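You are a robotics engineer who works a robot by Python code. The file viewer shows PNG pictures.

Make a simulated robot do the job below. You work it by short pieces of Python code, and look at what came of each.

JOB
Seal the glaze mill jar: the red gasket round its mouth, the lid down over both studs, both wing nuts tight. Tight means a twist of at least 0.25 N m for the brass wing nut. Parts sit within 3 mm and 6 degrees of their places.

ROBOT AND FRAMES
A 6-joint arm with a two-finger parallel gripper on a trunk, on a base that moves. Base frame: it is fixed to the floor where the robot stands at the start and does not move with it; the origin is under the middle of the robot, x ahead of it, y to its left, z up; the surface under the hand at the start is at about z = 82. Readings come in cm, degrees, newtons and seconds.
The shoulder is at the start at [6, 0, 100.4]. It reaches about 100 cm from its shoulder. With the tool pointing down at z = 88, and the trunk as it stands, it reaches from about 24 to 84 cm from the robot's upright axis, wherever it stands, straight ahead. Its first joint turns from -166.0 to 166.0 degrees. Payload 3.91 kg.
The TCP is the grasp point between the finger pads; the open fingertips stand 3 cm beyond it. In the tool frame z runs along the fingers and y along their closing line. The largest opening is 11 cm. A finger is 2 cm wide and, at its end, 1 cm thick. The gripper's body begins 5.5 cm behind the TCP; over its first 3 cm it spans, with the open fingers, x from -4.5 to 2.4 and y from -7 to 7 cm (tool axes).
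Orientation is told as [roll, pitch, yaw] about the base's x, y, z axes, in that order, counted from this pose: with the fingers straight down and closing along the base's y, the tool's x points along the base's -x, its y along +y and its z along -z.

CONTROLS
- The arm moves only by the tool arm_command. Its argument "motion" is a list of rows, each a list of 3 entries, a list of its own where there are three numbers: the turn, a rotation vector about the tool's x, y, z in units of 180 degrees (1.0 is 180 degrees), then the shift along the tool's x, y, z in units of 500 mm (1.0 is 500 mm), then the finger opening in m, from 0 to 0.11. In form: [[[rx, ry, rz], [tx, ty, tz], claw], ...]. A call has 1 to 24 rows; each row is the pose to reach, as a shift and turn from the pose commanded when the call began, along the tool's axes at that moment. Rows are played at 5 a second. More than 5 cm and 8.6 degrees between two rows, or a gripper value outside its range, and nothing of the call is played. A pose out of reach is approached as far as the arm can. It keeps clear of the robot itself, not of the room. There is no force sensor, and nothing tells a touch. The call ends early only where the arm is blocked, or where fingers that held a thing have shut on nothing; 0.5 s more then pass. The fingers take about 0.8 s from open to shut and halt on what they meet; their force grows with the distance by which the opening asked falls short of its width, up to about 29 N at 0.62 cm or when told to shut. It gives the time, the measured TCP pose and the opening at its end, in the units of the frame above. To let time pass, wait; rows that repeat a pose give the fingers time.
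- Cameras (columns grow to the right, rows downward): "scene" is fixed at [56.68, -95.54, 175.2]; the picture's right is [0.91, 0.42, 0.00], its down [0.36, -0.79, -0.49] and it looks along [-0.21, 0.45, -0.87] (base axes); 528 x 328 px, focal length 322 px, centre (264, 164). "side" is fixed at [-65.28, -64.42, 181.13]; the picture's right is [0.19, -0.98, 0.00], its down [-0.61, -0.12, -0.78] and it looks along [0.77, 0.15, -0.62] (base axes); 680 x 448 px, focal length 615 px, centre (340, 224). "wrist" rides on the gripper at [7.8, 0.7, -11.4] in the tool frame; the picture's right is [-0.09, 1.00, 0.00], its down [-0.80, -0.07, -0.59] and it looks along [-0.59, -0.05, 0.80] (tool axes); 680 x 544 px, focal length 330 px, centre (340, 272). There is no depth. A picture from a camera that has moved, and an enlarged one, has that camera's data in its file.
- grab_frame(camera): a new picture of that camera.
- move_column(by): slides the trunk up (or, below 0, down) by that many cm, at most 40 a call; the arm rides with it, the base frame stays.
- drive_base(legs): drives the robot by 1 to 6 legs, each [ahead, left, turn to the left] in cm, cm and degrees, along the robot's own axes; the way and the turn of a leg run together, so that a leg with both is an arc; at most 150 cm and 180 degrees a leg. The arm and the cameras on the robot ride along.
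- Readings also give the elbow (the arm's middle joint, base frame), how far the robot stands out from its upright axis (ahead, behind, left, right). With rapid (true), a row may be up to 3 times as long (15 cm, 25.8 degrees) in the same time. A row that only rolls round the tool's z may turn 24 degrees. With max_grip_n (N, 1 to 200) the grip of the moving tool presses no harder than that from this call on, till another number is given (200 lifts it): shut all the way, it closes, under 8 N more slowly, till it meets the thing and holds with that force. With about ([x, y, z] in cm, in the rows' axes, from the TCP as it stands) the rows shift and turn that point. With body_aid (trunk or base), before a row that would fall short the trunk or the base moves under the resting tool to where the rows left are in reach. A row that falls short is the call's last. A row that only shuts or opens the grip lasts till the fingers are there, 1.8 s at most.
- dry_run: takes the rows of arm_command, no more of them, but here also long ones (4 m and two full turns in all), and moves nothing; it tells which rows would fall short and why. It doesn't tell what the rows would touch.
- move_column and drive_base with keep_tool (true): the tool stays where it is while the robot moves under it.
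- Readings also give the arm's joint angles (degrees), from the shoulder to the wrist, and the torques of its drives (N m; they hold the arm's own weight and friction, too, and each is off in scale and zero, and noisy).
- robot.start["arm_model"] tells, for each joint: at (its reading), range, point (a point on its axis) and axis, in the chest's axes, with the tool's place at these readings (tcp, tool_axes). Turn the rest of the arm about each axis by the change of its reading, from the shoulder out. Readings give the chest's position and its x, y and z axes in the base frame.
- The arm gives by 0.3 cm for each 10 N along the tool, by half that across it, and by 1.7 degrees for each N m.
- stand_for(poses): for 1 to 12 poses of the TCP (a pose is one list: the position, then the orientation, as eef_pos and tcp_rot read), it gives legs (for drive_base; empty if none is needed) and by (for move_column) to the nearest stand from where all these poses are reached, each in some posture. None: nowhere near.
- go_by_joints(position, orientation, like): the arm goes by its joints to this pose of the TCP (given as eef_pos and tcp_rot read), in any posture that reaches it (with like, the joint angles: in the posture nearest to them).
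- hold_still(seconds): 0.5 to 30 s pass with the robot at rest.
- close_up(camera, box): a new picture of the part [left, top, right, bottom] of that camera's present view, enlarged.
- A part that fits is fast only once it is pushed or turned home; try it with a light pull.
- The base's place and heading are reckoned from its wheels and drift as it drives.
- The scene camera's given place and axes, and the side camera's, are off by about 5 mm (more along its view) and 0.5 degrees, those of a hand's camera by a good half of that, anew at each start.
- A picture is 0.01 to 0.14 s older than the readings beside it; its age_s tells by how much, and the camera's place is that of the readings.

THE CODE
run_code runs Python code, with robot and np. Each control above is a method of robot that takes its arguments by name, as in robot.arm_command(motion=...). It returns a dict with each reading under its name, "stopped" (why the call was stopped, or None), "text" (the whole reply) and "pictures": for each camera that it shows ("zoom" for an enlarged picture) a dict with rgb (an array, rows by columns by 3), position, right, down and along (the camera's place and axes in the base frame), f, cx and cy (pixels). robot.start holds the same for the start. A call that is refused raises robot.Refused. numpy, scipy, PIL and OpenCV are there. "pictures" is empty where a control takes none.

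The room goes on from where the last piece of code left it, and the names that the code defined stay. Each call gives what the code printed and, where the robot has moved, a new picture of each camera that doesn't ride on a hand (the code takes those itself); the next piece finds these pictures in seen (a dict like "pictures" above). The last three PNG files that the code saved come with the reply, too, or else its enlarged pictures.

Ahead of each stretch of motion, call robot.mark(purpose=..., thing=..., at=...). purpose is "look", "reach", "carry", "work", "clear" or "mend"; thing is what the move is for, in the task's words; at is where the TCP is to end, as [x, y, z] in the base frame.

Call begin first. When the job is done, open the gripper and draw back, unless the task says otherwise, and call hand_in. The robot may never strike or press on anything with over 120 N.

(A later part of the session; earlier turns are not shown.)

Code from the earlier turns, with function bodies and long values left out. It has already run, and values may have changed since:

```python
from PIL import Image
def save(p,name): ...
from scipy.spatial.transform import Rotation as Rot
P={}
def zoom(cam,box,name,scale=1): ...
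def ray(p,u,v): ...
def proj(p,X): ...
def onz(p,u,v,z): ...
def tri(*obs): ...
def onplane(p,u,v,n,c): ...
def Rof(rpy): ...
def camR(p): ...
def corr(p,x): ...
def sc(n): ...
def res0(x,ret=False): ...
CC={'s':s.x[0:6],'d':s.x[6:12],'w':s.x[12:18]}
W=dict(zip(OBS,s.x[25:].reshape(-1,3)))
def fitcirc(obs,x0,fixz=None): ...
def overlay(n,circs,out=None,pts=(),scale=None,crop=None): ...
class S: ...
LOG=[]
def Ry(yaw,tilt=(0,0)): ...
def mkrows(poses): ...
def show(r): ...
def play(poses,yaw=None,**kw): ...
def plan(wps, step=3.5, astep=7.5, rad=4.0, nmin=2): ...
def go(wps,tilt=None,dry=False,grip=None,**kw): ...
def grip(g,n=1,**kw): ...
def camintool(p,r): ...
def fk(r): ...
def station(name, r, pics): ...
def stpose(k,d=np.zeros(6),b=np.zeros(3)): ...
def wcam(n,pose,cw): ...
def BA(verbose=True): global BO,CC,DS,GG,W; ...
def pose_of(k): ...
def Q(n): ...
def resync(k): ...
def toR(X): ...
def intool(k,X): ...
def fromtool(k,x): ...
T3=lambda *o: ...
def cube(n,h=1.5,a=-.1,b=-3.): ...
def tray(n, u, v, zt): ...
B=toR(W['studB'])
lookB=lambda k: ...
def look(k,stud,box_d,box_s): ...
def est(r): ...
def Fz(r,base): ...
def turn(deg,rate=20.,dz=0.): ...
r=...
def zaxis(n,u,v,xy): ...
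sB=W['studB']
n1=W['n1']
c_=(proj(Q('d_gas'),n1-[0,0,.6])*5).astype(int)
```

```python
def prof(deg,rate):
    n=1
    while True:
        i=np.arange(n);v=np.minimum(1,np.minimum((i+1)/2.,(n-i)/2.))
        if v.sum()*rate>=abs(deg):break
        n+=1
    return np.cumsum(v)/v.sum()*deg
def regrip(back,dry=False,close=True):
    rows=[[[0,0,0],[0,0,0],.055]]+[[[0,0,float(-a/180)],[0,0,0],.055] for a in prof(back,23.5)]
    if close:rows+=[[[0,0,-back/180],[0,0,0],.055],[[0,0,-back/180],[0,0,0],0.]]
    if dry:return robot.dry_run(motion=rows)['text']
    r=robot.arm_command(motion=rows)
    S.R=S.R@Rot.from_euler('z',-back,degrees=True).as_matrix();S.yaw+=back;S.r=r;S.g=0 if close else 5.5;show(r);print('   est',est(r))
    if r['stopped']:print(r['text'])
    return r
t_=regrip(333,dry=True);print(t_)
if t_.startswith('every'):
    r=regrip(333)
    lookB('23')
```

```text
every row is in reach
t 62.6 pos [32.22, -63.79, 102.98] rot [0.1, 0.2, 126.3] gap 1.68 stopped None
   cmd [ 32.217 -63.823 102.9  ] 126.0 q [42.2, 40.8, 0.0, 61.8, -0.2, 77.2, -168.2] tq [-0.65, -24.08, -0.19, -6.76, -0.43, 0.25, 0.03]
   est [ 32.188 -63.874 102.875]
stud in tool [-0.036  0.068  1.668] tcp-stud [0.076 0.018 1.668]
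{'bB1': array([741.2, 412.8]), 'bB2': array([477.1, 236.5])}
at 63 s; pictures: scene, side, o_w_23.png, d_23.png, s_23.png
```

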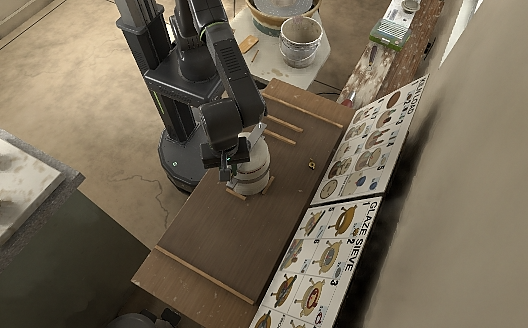

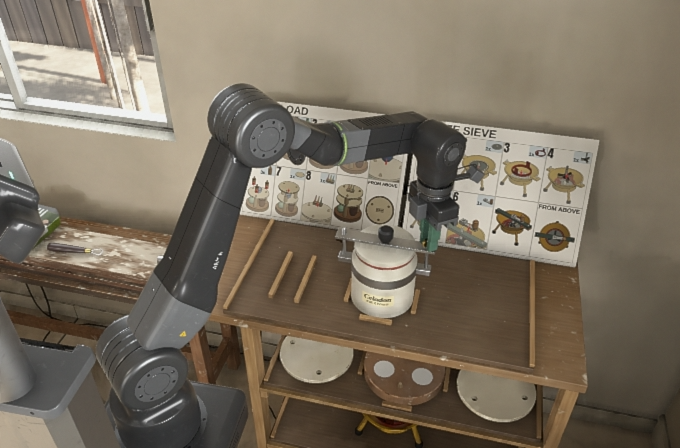

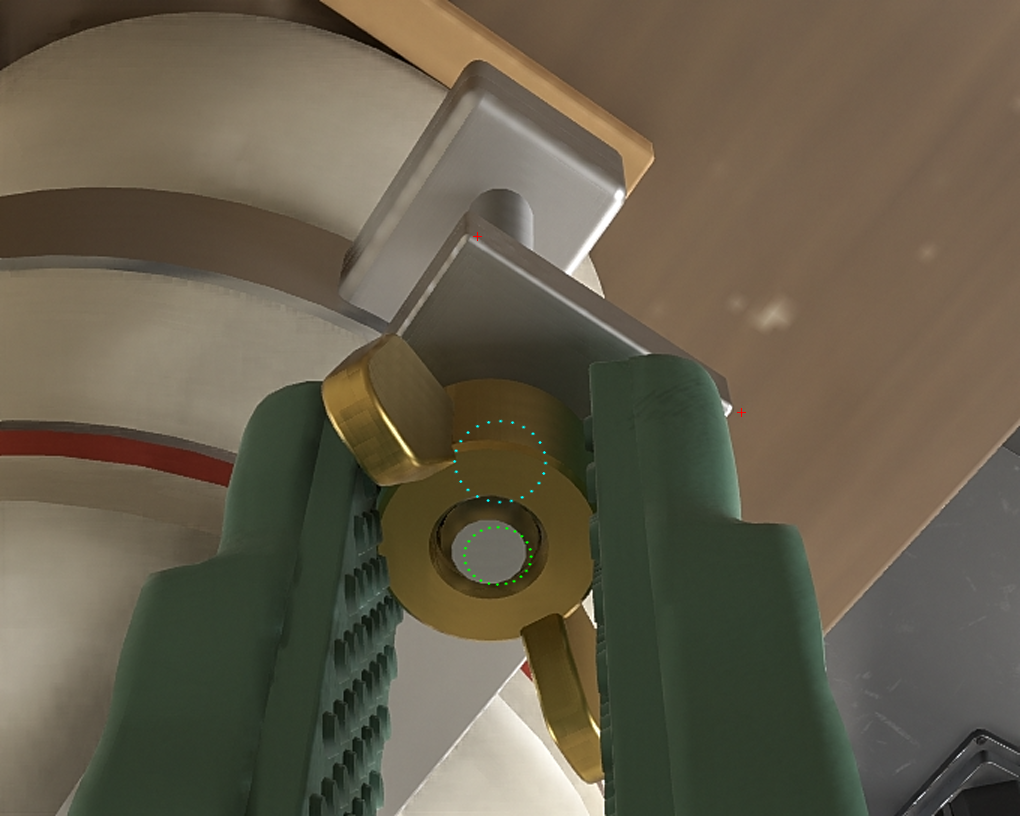

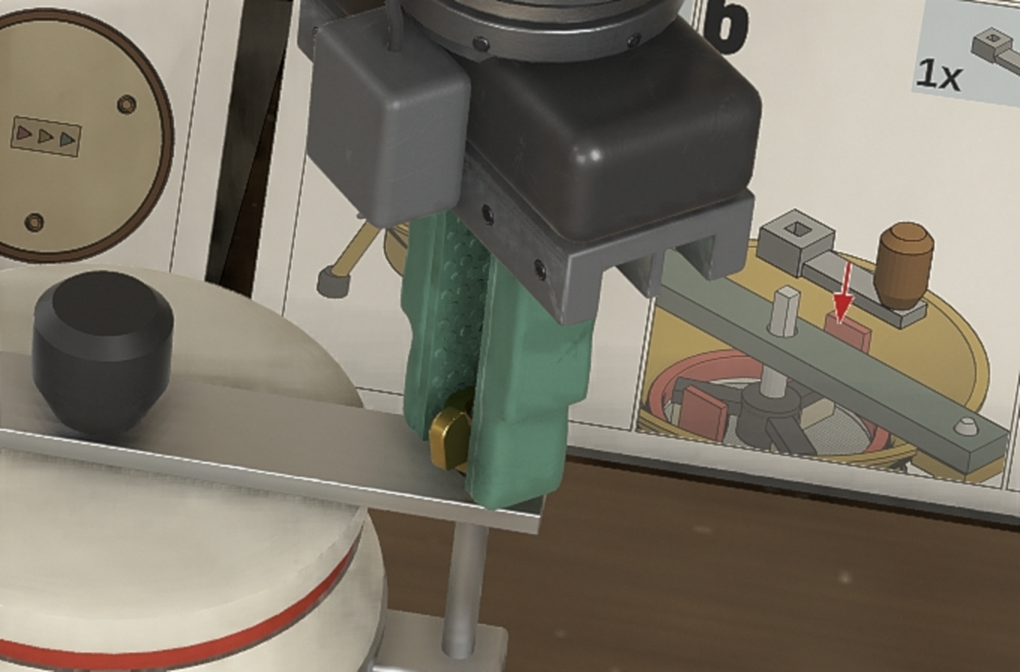

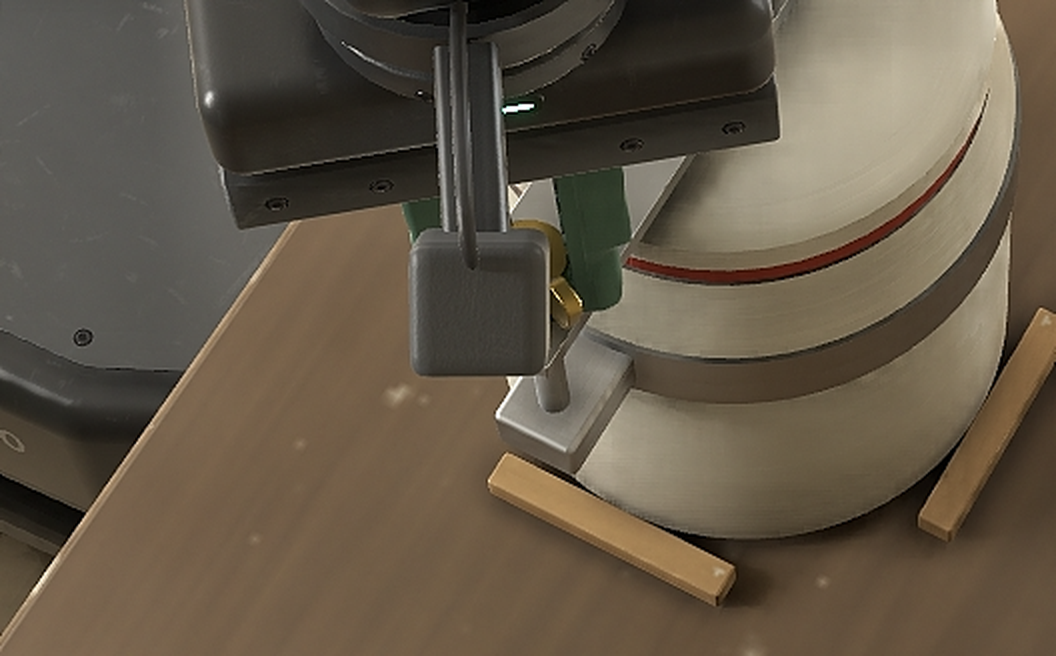

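```python
r=turn(168,rate=23.5)
if r['joint torques'][6]<.2 and not r['stopped']: r=turn(168,rate=23.5)
lookB('24')
```

```text
t 64.8 pos [32.24, -63.81, 102.93] rot [-0.1, 0.1, -41.5] gap 1.68 stopped None
   cmd [ 32.217 -63.823 102.9  ] -42.0 q [42.2, 40.8, 0.0, 61.7, -0.2, 77.3, -0.4] tq [-0.49, -24.74, -0.32, -7.42, -0.61, 0.42, 0.06]
   est [ 32.211 -63.902 102.873] lag 0.5 twist 0.06
t 66.9 pos [32.37, -63.79, 102.83] rot [0.2, 0.0, 150.5] gap 1.68 stopped None
   cmd [ 32.217 -63.823 102.9  ] -210.0 q [42.2, 40.8, 0.0, 61.9, -0.2, 77.2, 167.7] tq [-0.34, -25.08, -0.78, -7.02, -0.68, 0.16, 0.08]
   est [ 32.247 -63.86  102.766] lag 0.5 twist 0.08
stud in tool [-0.028  0.077  1.557] tcp-stud [0.065 0.058 1.557]
{'bB1': array([736.6, 507.9]), 'bB2': array([581.1, 252.9])}
at 67 s; pictures: scene, side, o_w_24.png, d_24.png, s_24.png
```

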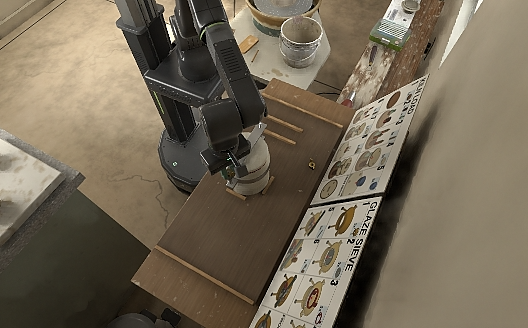

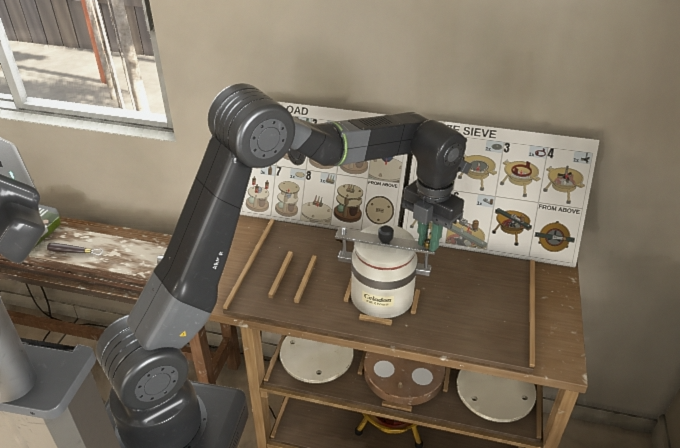

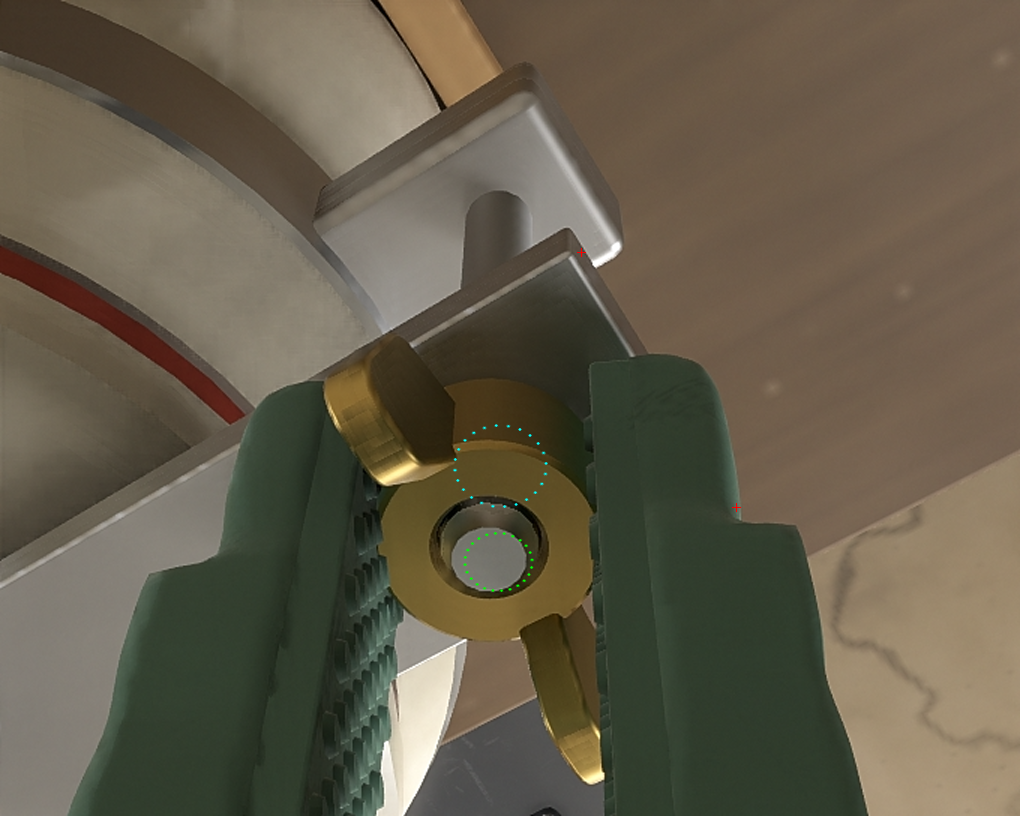

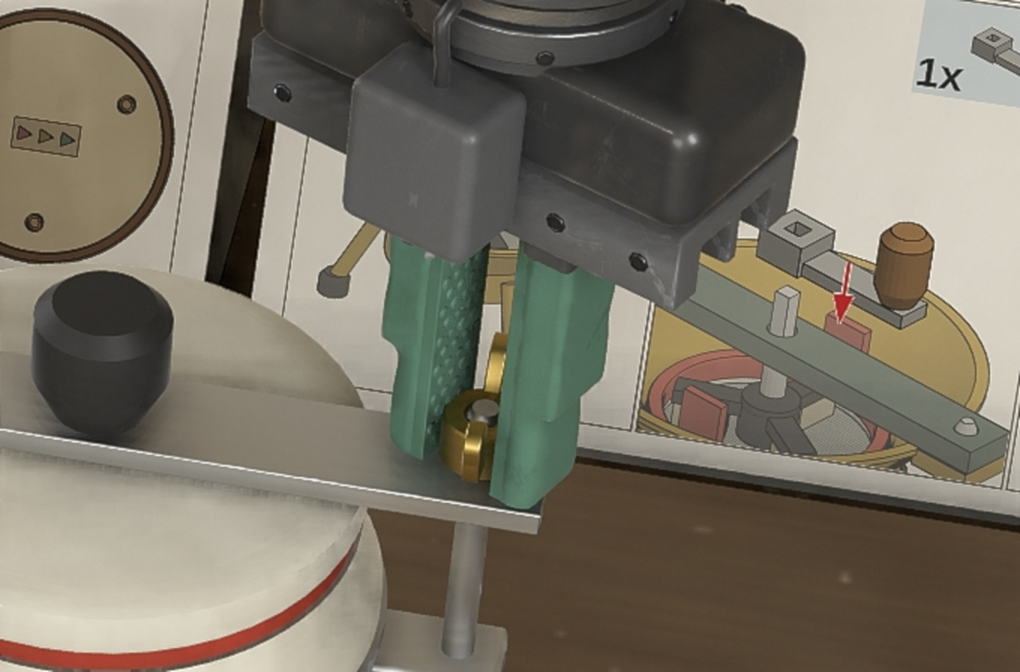

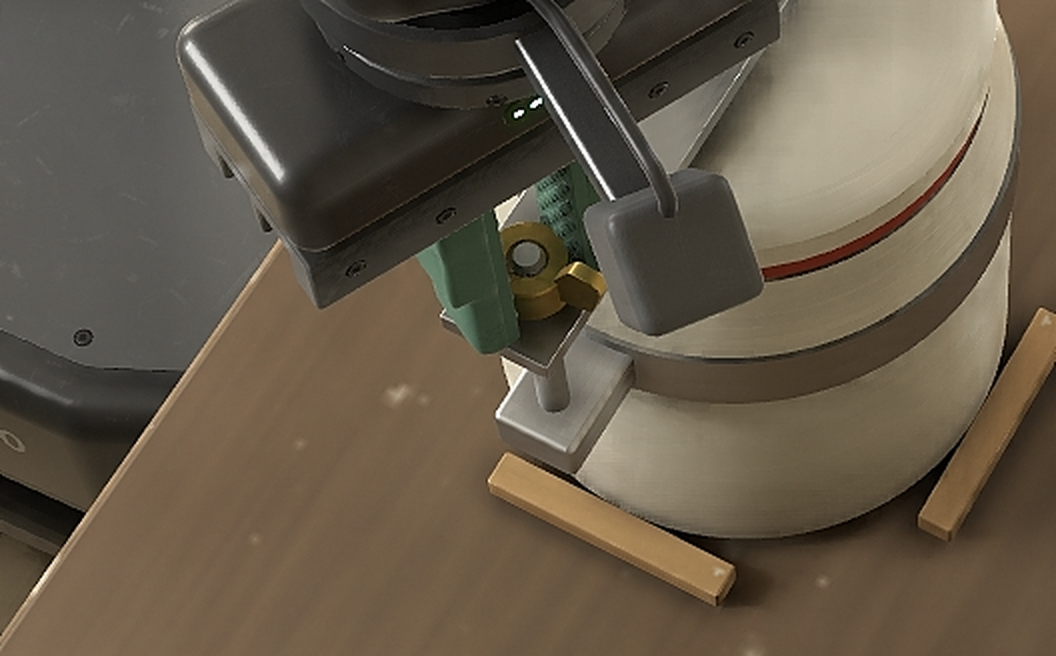

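```python
tot=664
r=regrip(233)
for d in (120,114):
    r=turn(d,rate=23.5);tot+=d
    if r['joint torques'][6]>.17 or r['stopped']:break
print(tot)
lookB('25')
```

```text
t 71.0 pos [32.24, -63.81, 103.11] rot [0.1, 0.2, 23.3] gap 1.72 stopped None
   cmd [ 32.217 -63.823 102.9  ] 23.0 q [42.3, 40.9, 0.0, 61.4, -0.1, 77.7, -65.1] tq [0.0, -23.67, -0.26, -7.07, -0.69, 0.0, 0.02]
   est [ 32.187 -63.912 103.007]
t 72.8 pos [32.27, -63.76, 103.07] rot [-0.2, 0.0, -96.9] gap 1.66 stopped None
   cmd [ 32.217 -63.823 102.9  ] -97.0 q [42.3, 40.9, 0.0, 61.5, -0.1, 77.6, 55.0] tq [2.71, -23.36, -0.51, -7.4, -1.26, -0.11, 0.04]
   est [ 32.21  -63.855 102.963] lag 0.1 twist 0.04
t 74.4 pos [32.29, -63.82, 102.96] rot [0.2, 0.3, 149.2] gap 1.66 stopped None
   cmd [ 32.217 -63.823 102.9  ] -211.0 q [42.2, 40.7, 0.0, 61.8, -0.2, 77.1, 169.0] tq [1.52, -23.49, -0.1, -6.99, -1.15, 0.56, 0.07]
   est [ 32.25  -63.894 102.914] lag 0.2 twist 0.07
898
stud in tool [-0.114  0.042  1.698] tcp-stud [ 0.116 -0.012  1.698]
{'bB1': array([732.9, 504.9]), 'bB2': array([571.9, 255.5])}
at 74 s; pictures: scene, side, o_w_25.png, d_25.png, s_25.png
```

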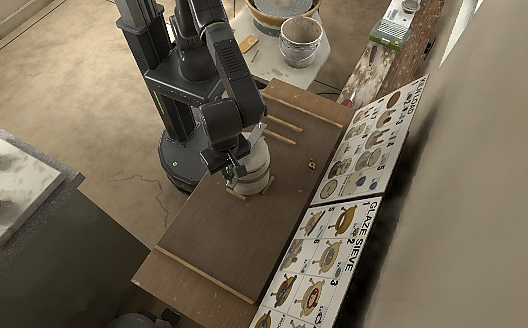

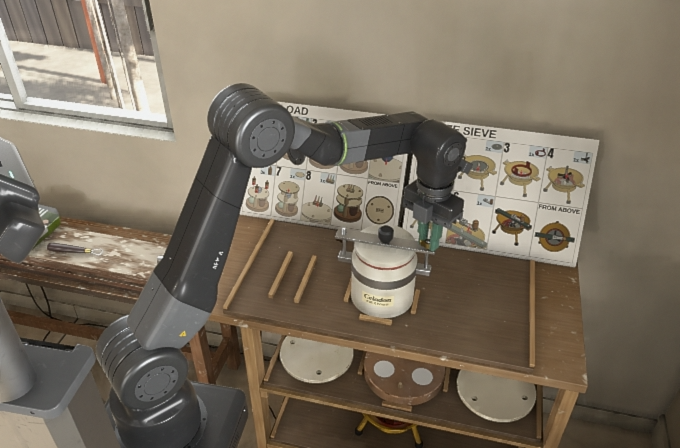

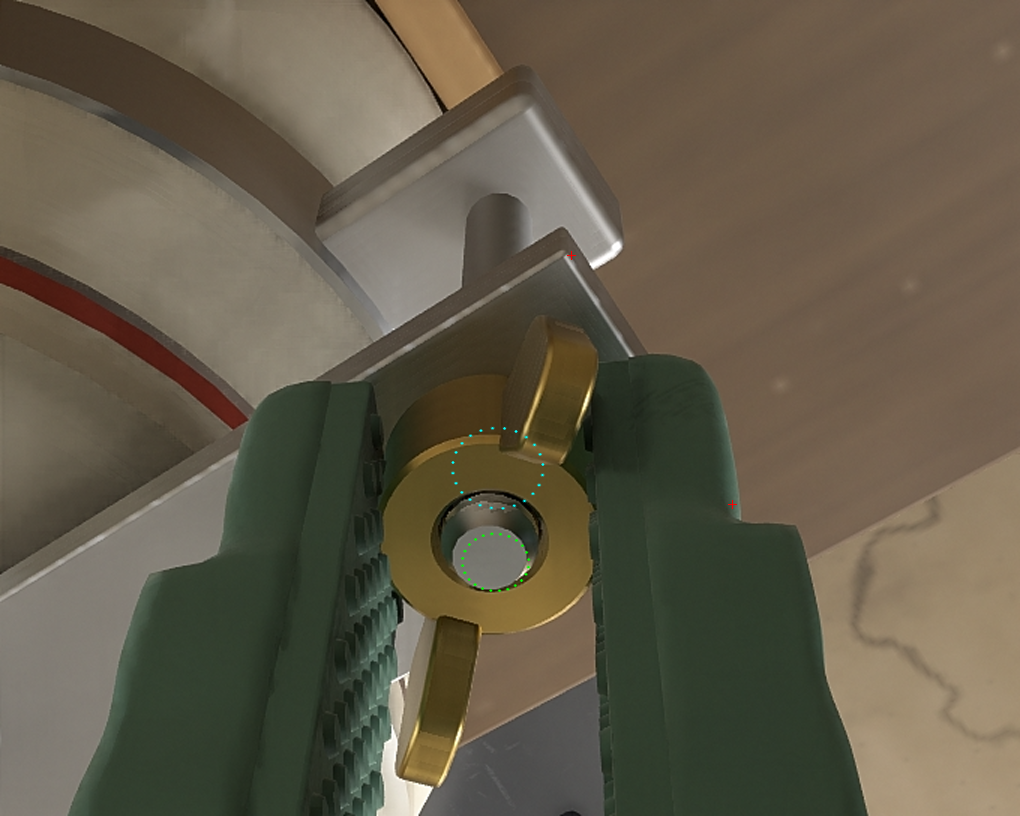

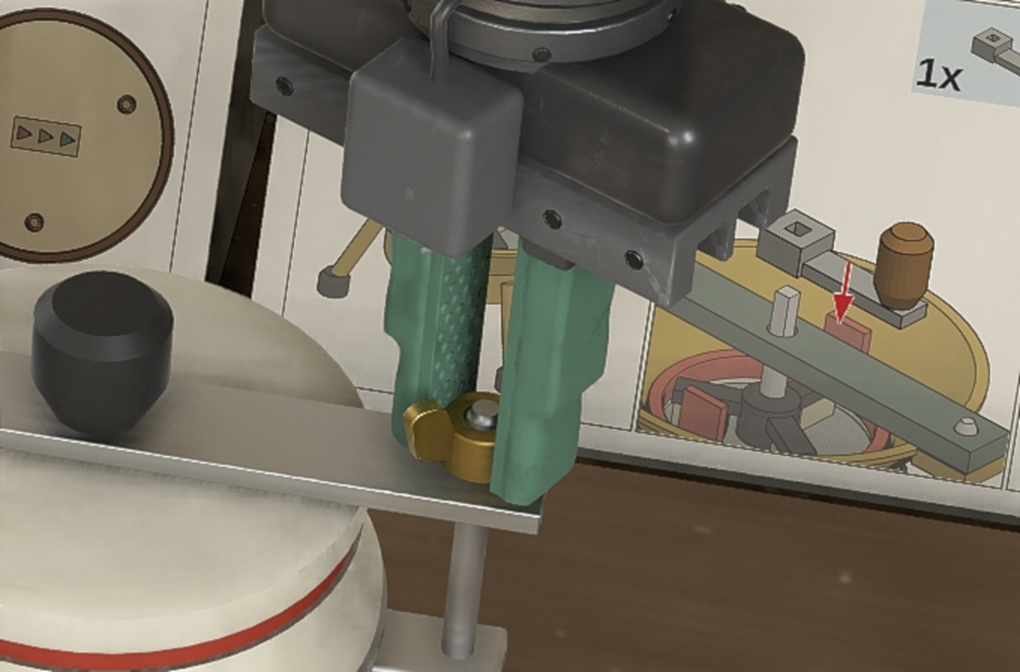

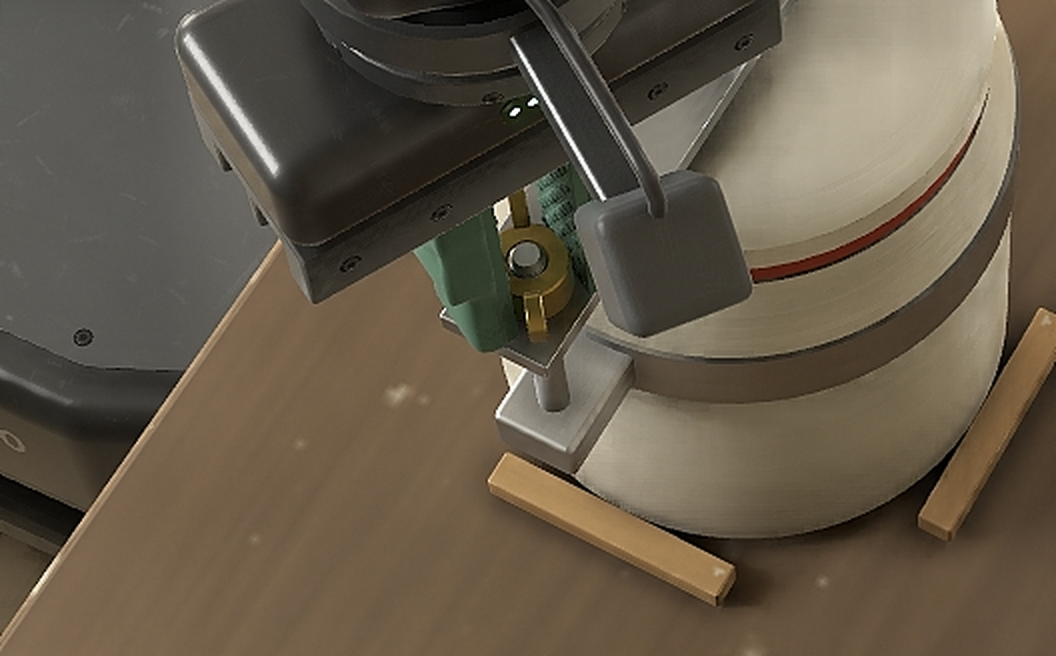

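```python
def wingang(n,a,b):
    d=tray(n,*a,1.1)-tray(n,*b,1.1);return np.degrees(np.arctan2(d[1],d[0]))
print('wing angle',wingang('w_25',(570,360),(428,755)),wingang('w_24',(348,390),(578,745)),wingang('w_22',(462,350),(507,750)))
r=regrip(335)
TW=[]
for d in (80,40,40,30,30,30,30,30):
    r=turn(d,rate=20);tot+=d;TW.append((tot,r['joint torques'][6]))
    if r['joint torques'][6]>.15 or r['stopped']:break
print(TW)
lookB('26')
```

```text
wing angle 22.730785745248472 -22.953281665076474 0.3767036560407944
t 79.3 pos [32.28, -63.83, 103.0] rot [0.0, 0.0, 124.2] gap 1.79 stopped None
   cmd [ 32.217 -63.823 102.9  ] 124.0 q [42.3, 40.8, 0.0, 61.6, 0.0, 77.5, -166.2] tq [1.09, -24.14, -0.33, -5.96, -1.03, 0.33, 0.07]
   est [ 32.222 -63.891 102.931]
t 80.7 pos [32.25, -63.83, 102.97] rot [0.1, 0.0, 44.2] gap 1.79 stopped None
   cmd [ 32.217 -63.823 102.9  ] 44.0 q [42.3, 40.8, 0.0, 61.6, 0.0, 77.5, -86.1] tq [1.45, -23.56, -0.3, -6.65, -1.01, 0.59, 0.0]
   est [ 32.205 -63.895 102.916] lag 0.2 twist 0.0
t 81.6 pos [32.24, -63.88, 102.94] rot [-0.3, -0.1, 4.1] gap 1.79 stopped None
   cmd [ 32.217 -63.823 102.9  ] 4.0 q [42.3, 40.6, 0.0, 61.9, -0.1, 77.0, -45.9] tq [0.78, -23.9, -0.27, -6.02, -0.92, 0.76, 0.09]
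   est [ 32.185 -63.932 102.917] lag 0.1 twist 0.09
t 82.5 pos [32.25, -63.87, 102.92] rot [-0.3, -0.2, -35.7] gap 1.79 stopped None
   cmd [ 32.217 -63.823 102.9  ] -36.0 q [42.2, 40.7, 0.0, 61.9, -0.2, 77.1, -6.1] tq [1.48, -25.32, -0.29, -7.09, -1.23, 0.56, 0.09]
   est [ 32.219 -63.894 102.859] lag 0.3 twist 0.09
t 83.5 pos [32.25, -63.87, 102.92] rot [0.1, -0.2, -65.8] gap 1.79 stopped None
   cmd [ 32.217 -63.823 102.9  ] -66.0 q [42.3, 40.6, 0.0, 62.0, 0.0, 77.1, 23.9] tq [0.92, -24.67, -0.41, -7.32, -1.3, 0.83, 0.08]
   est [ 32.182 -63.887 102.865] lag 0.2 twist 0.08
t 84.5 pos [32.26, -63.86, 102.91] rot [0.1, -0.2, -96.1] gap 1.79 stopped None
   cmd [ 32.217 -63.823 102.9  ] -96.0 q [42.2, 40.6, 0.0, 62.0, -0.1, 77.0, 54.2] tq [0.79, -25.36, -0.45, -7.08, -1.16, 0.68, 0.02]
   est [ 32.221 -63.877 102.866] lag -0.1 twist 0.02
t 85.6 pos [32.27, -63.86, 102.9] rot [0.1, -0.1, -126.0] gap 1.79 stopped None
   cmd [ 32.217 -63.823 102.9  ] -126.0 q [42.2, 40.7, 0.0, 61.9, -0.2, 77.1, 84.2] tq [1.0, -25.7, -0.17, -7.09, -1.02, 0.53, 0.13]
   est [ 32.225 -63.9   102.847] lag 0.0 twist 0.13
t 86.7 pos [32.28, -63.87, 102.89] rot [0.2, -0.1, -156.0] gap 1.79 stopped None
   cmd [ 32.217 -63.823 102.9  ] -156.0 q [42.2, 40.8, 0.0, 61.8, -0.3, 77.2, 114.2] tq [1.02, -25.8, -0.32, -7.23, -1.04, 0.58, 0.13]
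   est [ 32.222 -63.935 102.827] lag 0.0 twist 0.13
t 87.6 pos [32.13, -63.81, 102.82] rot [0.1, -0.1, 174.1] gap 1.79 stopped None
   cmd [ 32.217 -63.823 102.9  ] -186.0 q [42.2, 40.8, 0.0, 61.7, -0.2, 77.4, 144.0] tq [1.57, -25.76, -0.27, -7.83, -1.12, 0.57, 0.05]
   est [ 32.166 -63.878 102.813] lag 0.1 twist 0.05
[(978, 0.0), (1018, 0.09), (1058, 0.09), (1088, 0.08), (1118, 0.02), (1148, 0.13), (1178, 0.13), (1208, 0.05)]
stud in tool [-0.06   0.007  1.576] tcp-stud [0.064 0.003 1.576]
{'bB1': array([685. , 586.8]), 'bB2': array([658.2, 306.1])}
at 88 s; pictures: scene, side, o_w_26.png, d_26.png, s_26.png
```

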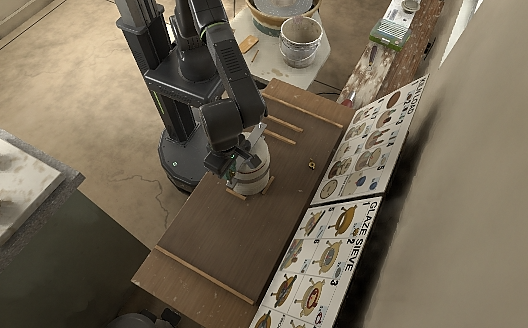

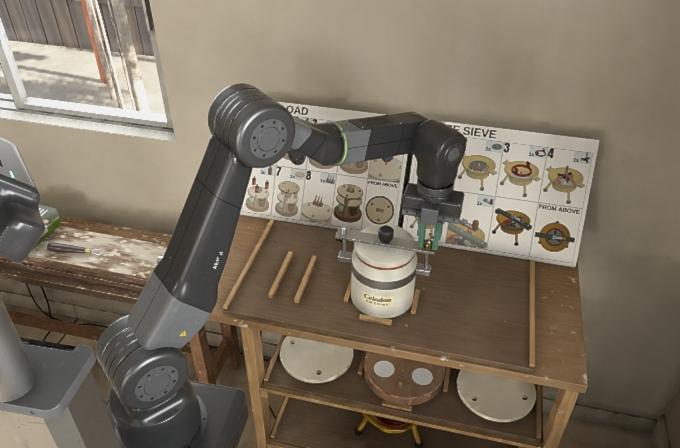

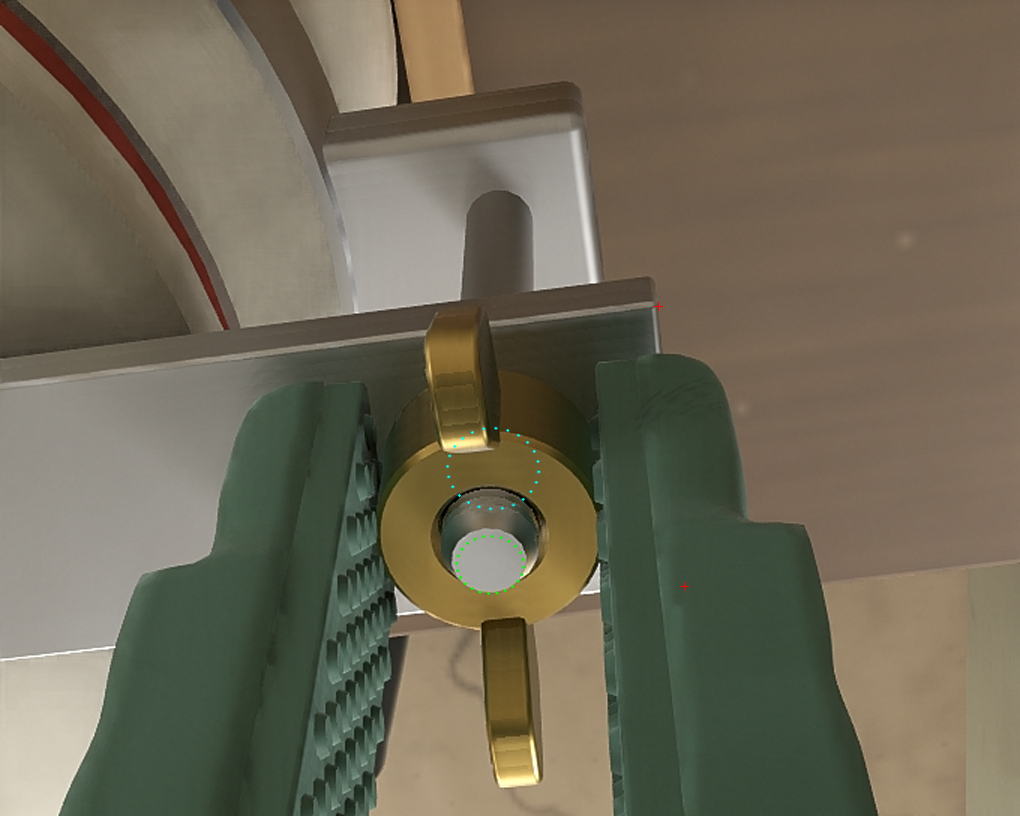

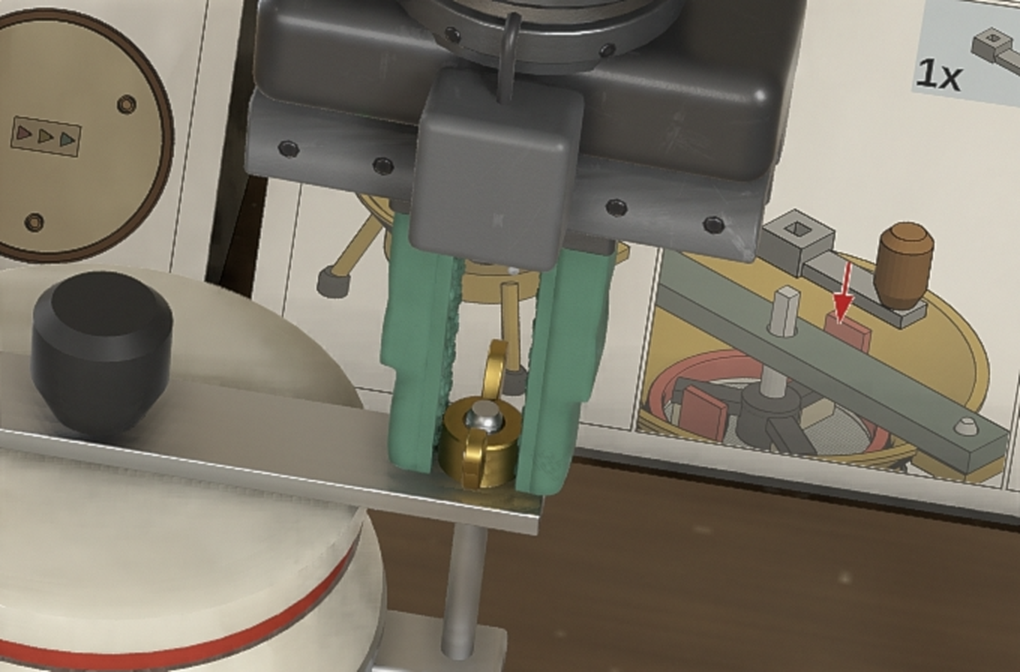

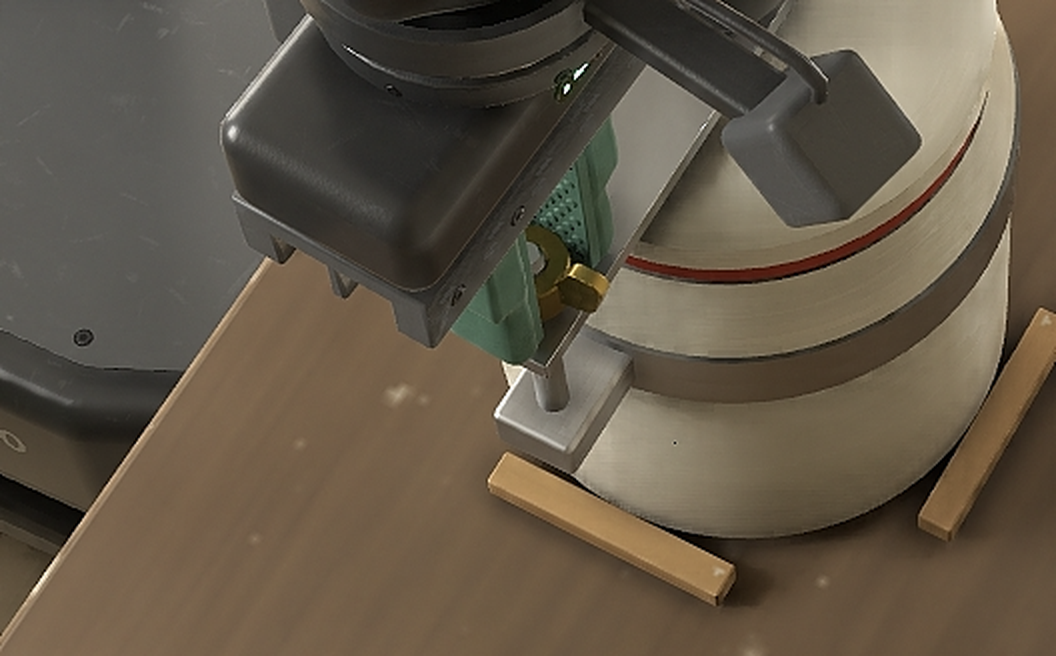

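```python
zoom('side',[410,228,450,258],'d_26z',1)
zoom('side',[328,205,442,285],'d_26j',1.5)
sB=W['studB']+[.05,0,0];zb=(W['bB1'][2]+W['bB2'][2])/2+.04;print(zb,sB)
print('stud top, nut top in tool z',zaxis('w_26',489,561,[-.02,0]),zaxis('w_26',489,537.5,[-.02,0]))
c_=(proj(Q('d_26z'),sB-[0,0,.9])*3).astype(int)
overlay('d_26z',[[*sB,.3],[sB[0],sB[1],zb+1.2,.92],[sB[0],sB[1],zb,.92]],pts=[W['bB1'],W['bB2']],scale=3,crop=[c_[0]-450,c_[1]-400,c_[0]+450,c_[1]+500])
a_=P['d_14']['rgb'].astype(float);b_=P['d_26j']['rgb'].astype(float)
Image.fromarray(np.clip(128+(a_-b_)*1.5,0,255).astype(np.uint8)).resize((1020,672)).save('diff.png')
```

```text
99.60984159283147 [ 32.15  -63.906 101.226]
stud top, nut top in tool z 1.5770572395178597 1.947042097994121
at 88 s; pictures: d_26j.png, o_d_26z.png, diff.png
```

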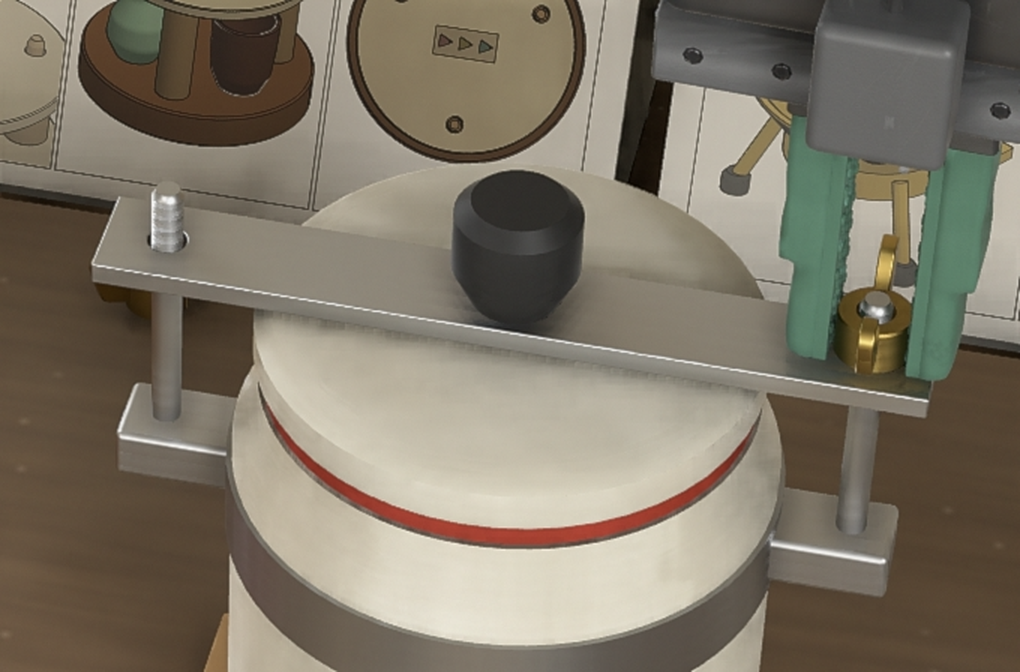

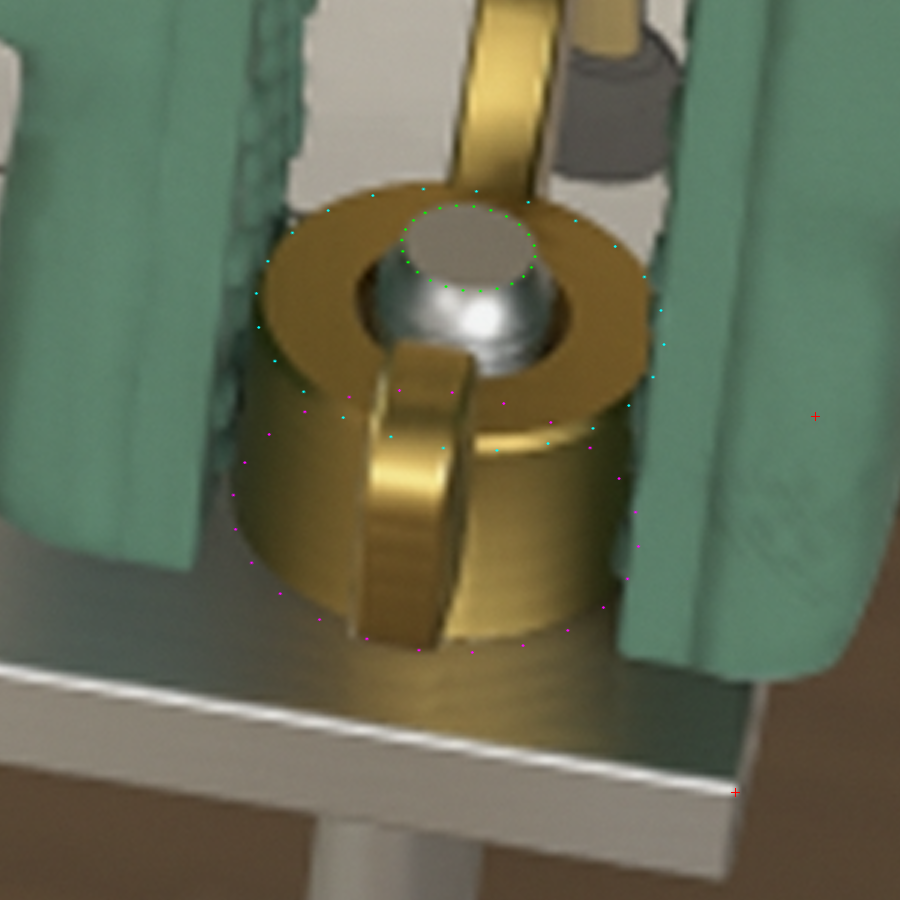

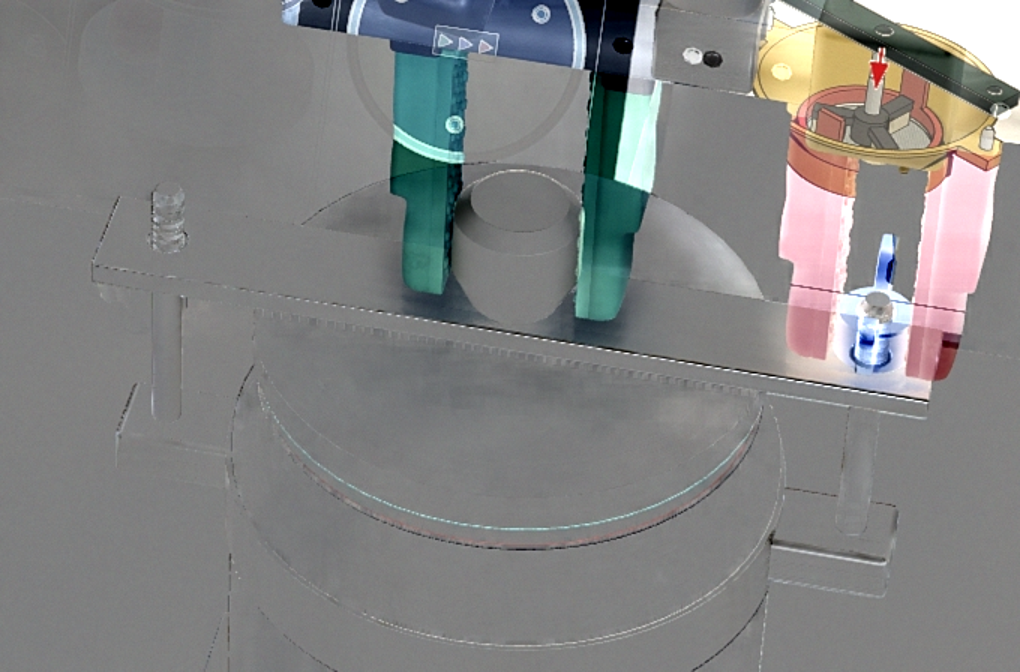

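```python
r=turn(25);tot+=25;TW.append((tot,r['joint torques'][6]))
if r['joint torques'][6]<.17 and not r['stopped']:
    r=regrip(203)
    for d in (40,40,40,40,43):
        r=turn(d,rate=20);tot+=d;TW.append((tot,r['joint torques'][6]))
        if r['joint torques'][6]>.17 or r['stopped']:break
print(TW)
lookB('27')
```

```text
t 88.7 pos [32.12, -63.81, 102.81] rot [0.4, 0.2, 149.0] gap 1.79 stopped None
   cmd [ 32.217 -63.823 102.9  ] -211.0 q [42.2, 40.7, 0.0, 62.0, -0.3, 77.0, 169.4] tq [0.93, -25.04, -0.25, -8.05, -0.91, 0.52, -0.05]
   est [ 32.115 -63.896 102.78 ] lag 0.0 twist -0.05
t 92.9 pos [32.21, -63.87, 103.1] rot [-0.2, -0.2, -8.0] gap 1.68 stopped None
   cmd [ 32.217 -63.823 102.9  ] -8.0 q [42.3, 40.7, 0.0, 61.7, -0.1, 77.4, -34.0] tq [0.07, -23.48, -0.37, -7.22, -0.75, -0.11, 0.05]
   est [ 32.144 -63.911 103.019]
t 93.9 pos [32.22, -63.85, 103.09] rot [-0.1, -0.1, -47.8] gap 1.68 stopped None
   cmd [ 32.217 -63.823 102.9  ] -48.0 q [42.2, 40.7, 0.0, 61.8, -0.2, 77.4, 6.1] tq [0.61, -23.53, -0.22, -6.41, -0.86, 0.59, 0.06]
   est [ 32.181 -63.873 102.976] lag 0.2 twist 0.06
t 94.8 pos [32.22, -63.85, 103.08] rot [0.0, -0.2, -87.7] gap 1.68 stopped None
   cmd [ 32.217 -63.823 102.9  ] -88.0 q [42.3, 40.7, 0.0, 61.7, -0.1, 77.5, 45.9] tq [1.07, -23.83, -0.48, -6.34, -0.92, 0.56, 0.08]
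   est [ 32.155 -63.898 102.998] lag 0.3 twist 0.08
t 95.7 pos [32.23, -63.86, 103.06] rot [0.0, -0.1, -127.6] gap 1.68 stopped None
   cmd [ 32.217 -63.823 102.9  ] -128.0 q [42.3, 40.8, 0.0, 61.5, -0.1, 77.5, 85.7] tq [2.19, -23.5, -0.7, -7.6, -1.3, -0.13, 0.11]
   est [ 32.201 -63.916 103.007] lag 0.4 twist 0.11
t 96.7 pos [32.24, -63.87, 103.05] rot [0.0, 0.0, -168.0] gap 1.68 stopped None
   cmd [ 32.217 -63.823 102.9  ] -168.0 q [42.3, 40.8, 0.0, 61.5, -0.1, 77.6, 126.1] tq [1.88, -23.97, -0.33, -6.94, -1.05, 0.34, 0.02]
   est [ 32.2   -63.927 102.996] lag 0.0 twist 0.02
t 97.8 pos [32.21, -63.91, 102.99] rot [0.1, 0.1, 149.2] gap 1.68 stopped None
   cmd [ 32.217 -63.823 102.9  ] -211.0 q [42.2, 40.8, 0.0, 61.6, -0.2, 77.4, 169.0] tq [0.03, -23.83, -0.63, -7.7, -0.87, -0.62, 0.04]
   est [ 32.187 -63.936 102.95 ] lag 0.2 twist 0.04
[(978, 0.0), (1018, 0.09), (1058, 0.09), (1088, 0.08), (1118, 0.02), (1148, 0.13), (1178, 0.13), (1208, 0.05), (1233, -0.05), (1273, 0.06), (1313, 0.08), (1353, 0.11), (1393, 0.02), (1436, 0.04)]
stud in tool [-0.067  0.015  1.731] tcp-stud [ 0.066 -0.016  1.731]
{'bB1': array([729.5, 498.4]), 'bB2': array([568.4, 248.5])}
at 98 s; pictures: scene, side, o_w_27.png, d_27.png, s_27.png
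```

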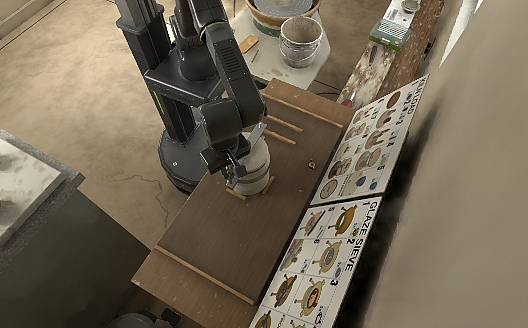

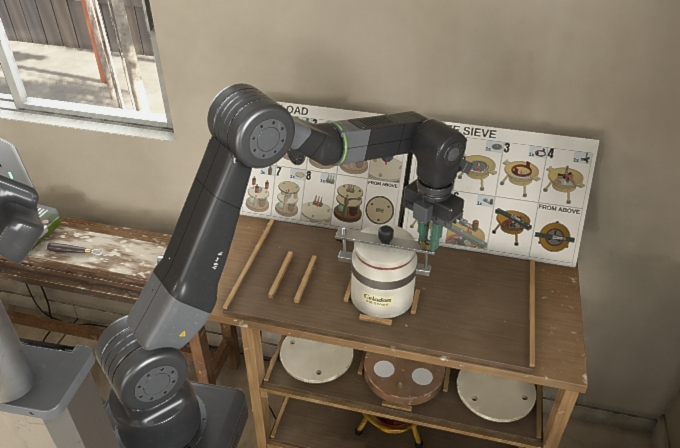

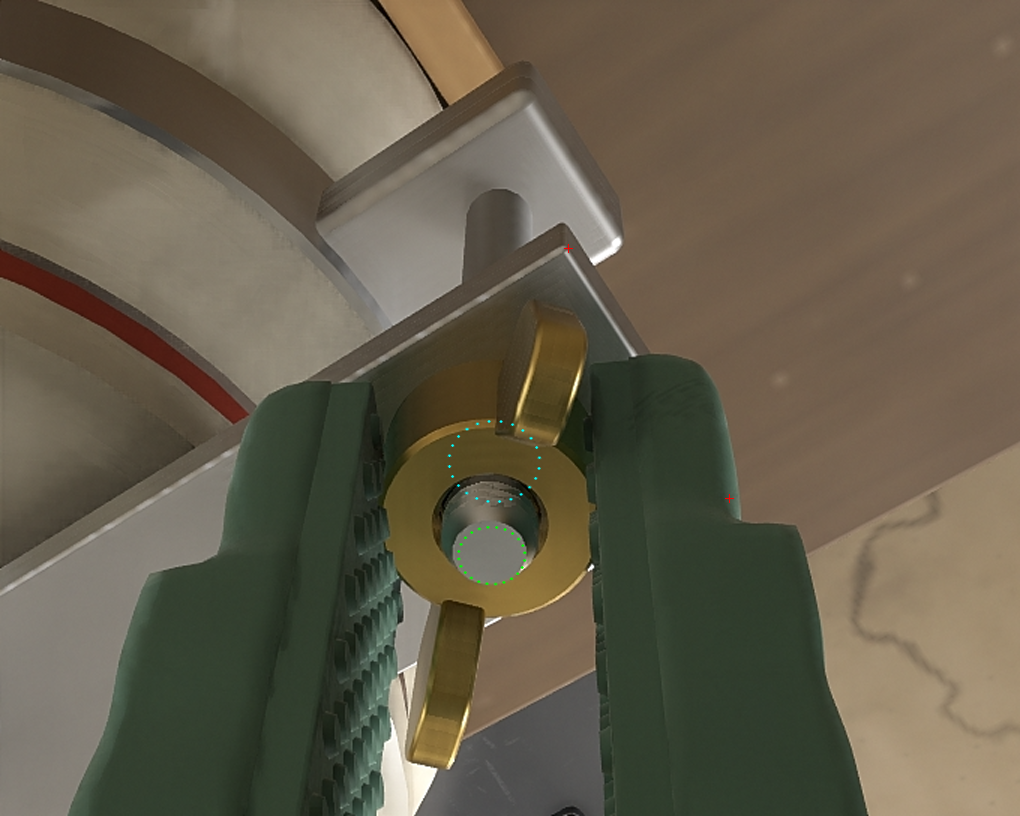

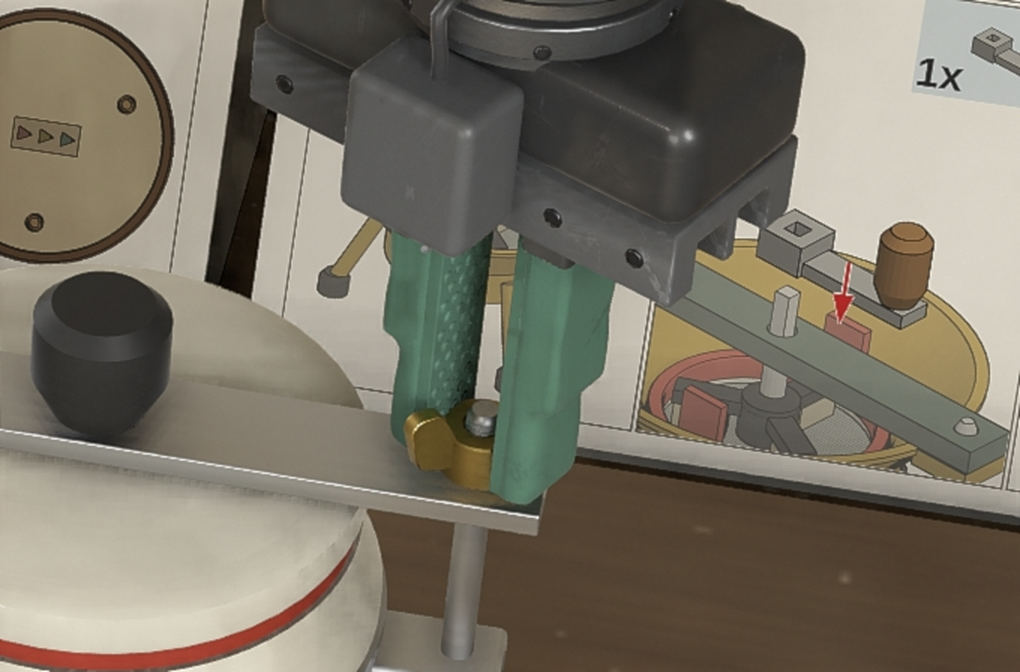

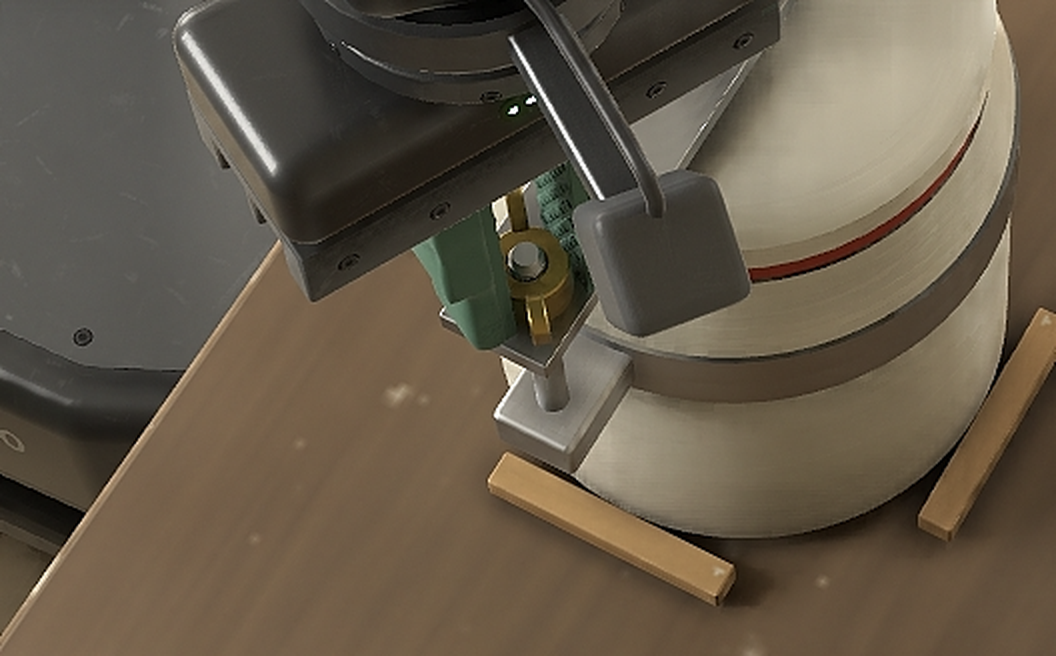

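```python
zoom('side',[410,228,450,258],'d_27z',1)
zoom('side',[328,205,442,285],'d_27j',1.5)
print('stud top, nut top in tool z',zaxis('w_27',489,553,[-.02,0]),zaxis('w_27',489,525,[-.02,0]), 'wing',wingang('w_27',(558,345),(435,738)))
c_=(proj(Q('d_27z'),sB-[0,0,.9])*3).astype(int)
overlay('d_27z',[[*sB,.3],[sB[0],sB[1],zb+1.2,.92],[sB[0],sB[1],zb,.92]],pts=[W['bB1'],W['bB2']],scale=3,crop=[c_[0]-450,c_[1]-400,c_[0]+450,c_[1]+500])
def diff(a,b):
    a_=P[a]['rgb'].astype(float);b_=P[b]['rgb'].astype(float)
    Image.fromarray(np.clip(128+(a_-b_)*1.5,0,255).astype(np.uint8)).resize((1020,672)).save('diff.png')
diff('d_26j','d_27j')
```

```text
stud top, nut top in tool z 1.7013130493200634 2.1501526792078813 wing 20.76336115850761
at 98 s; pictures: d_27j.png, o_d_27z.png, diff.png
```

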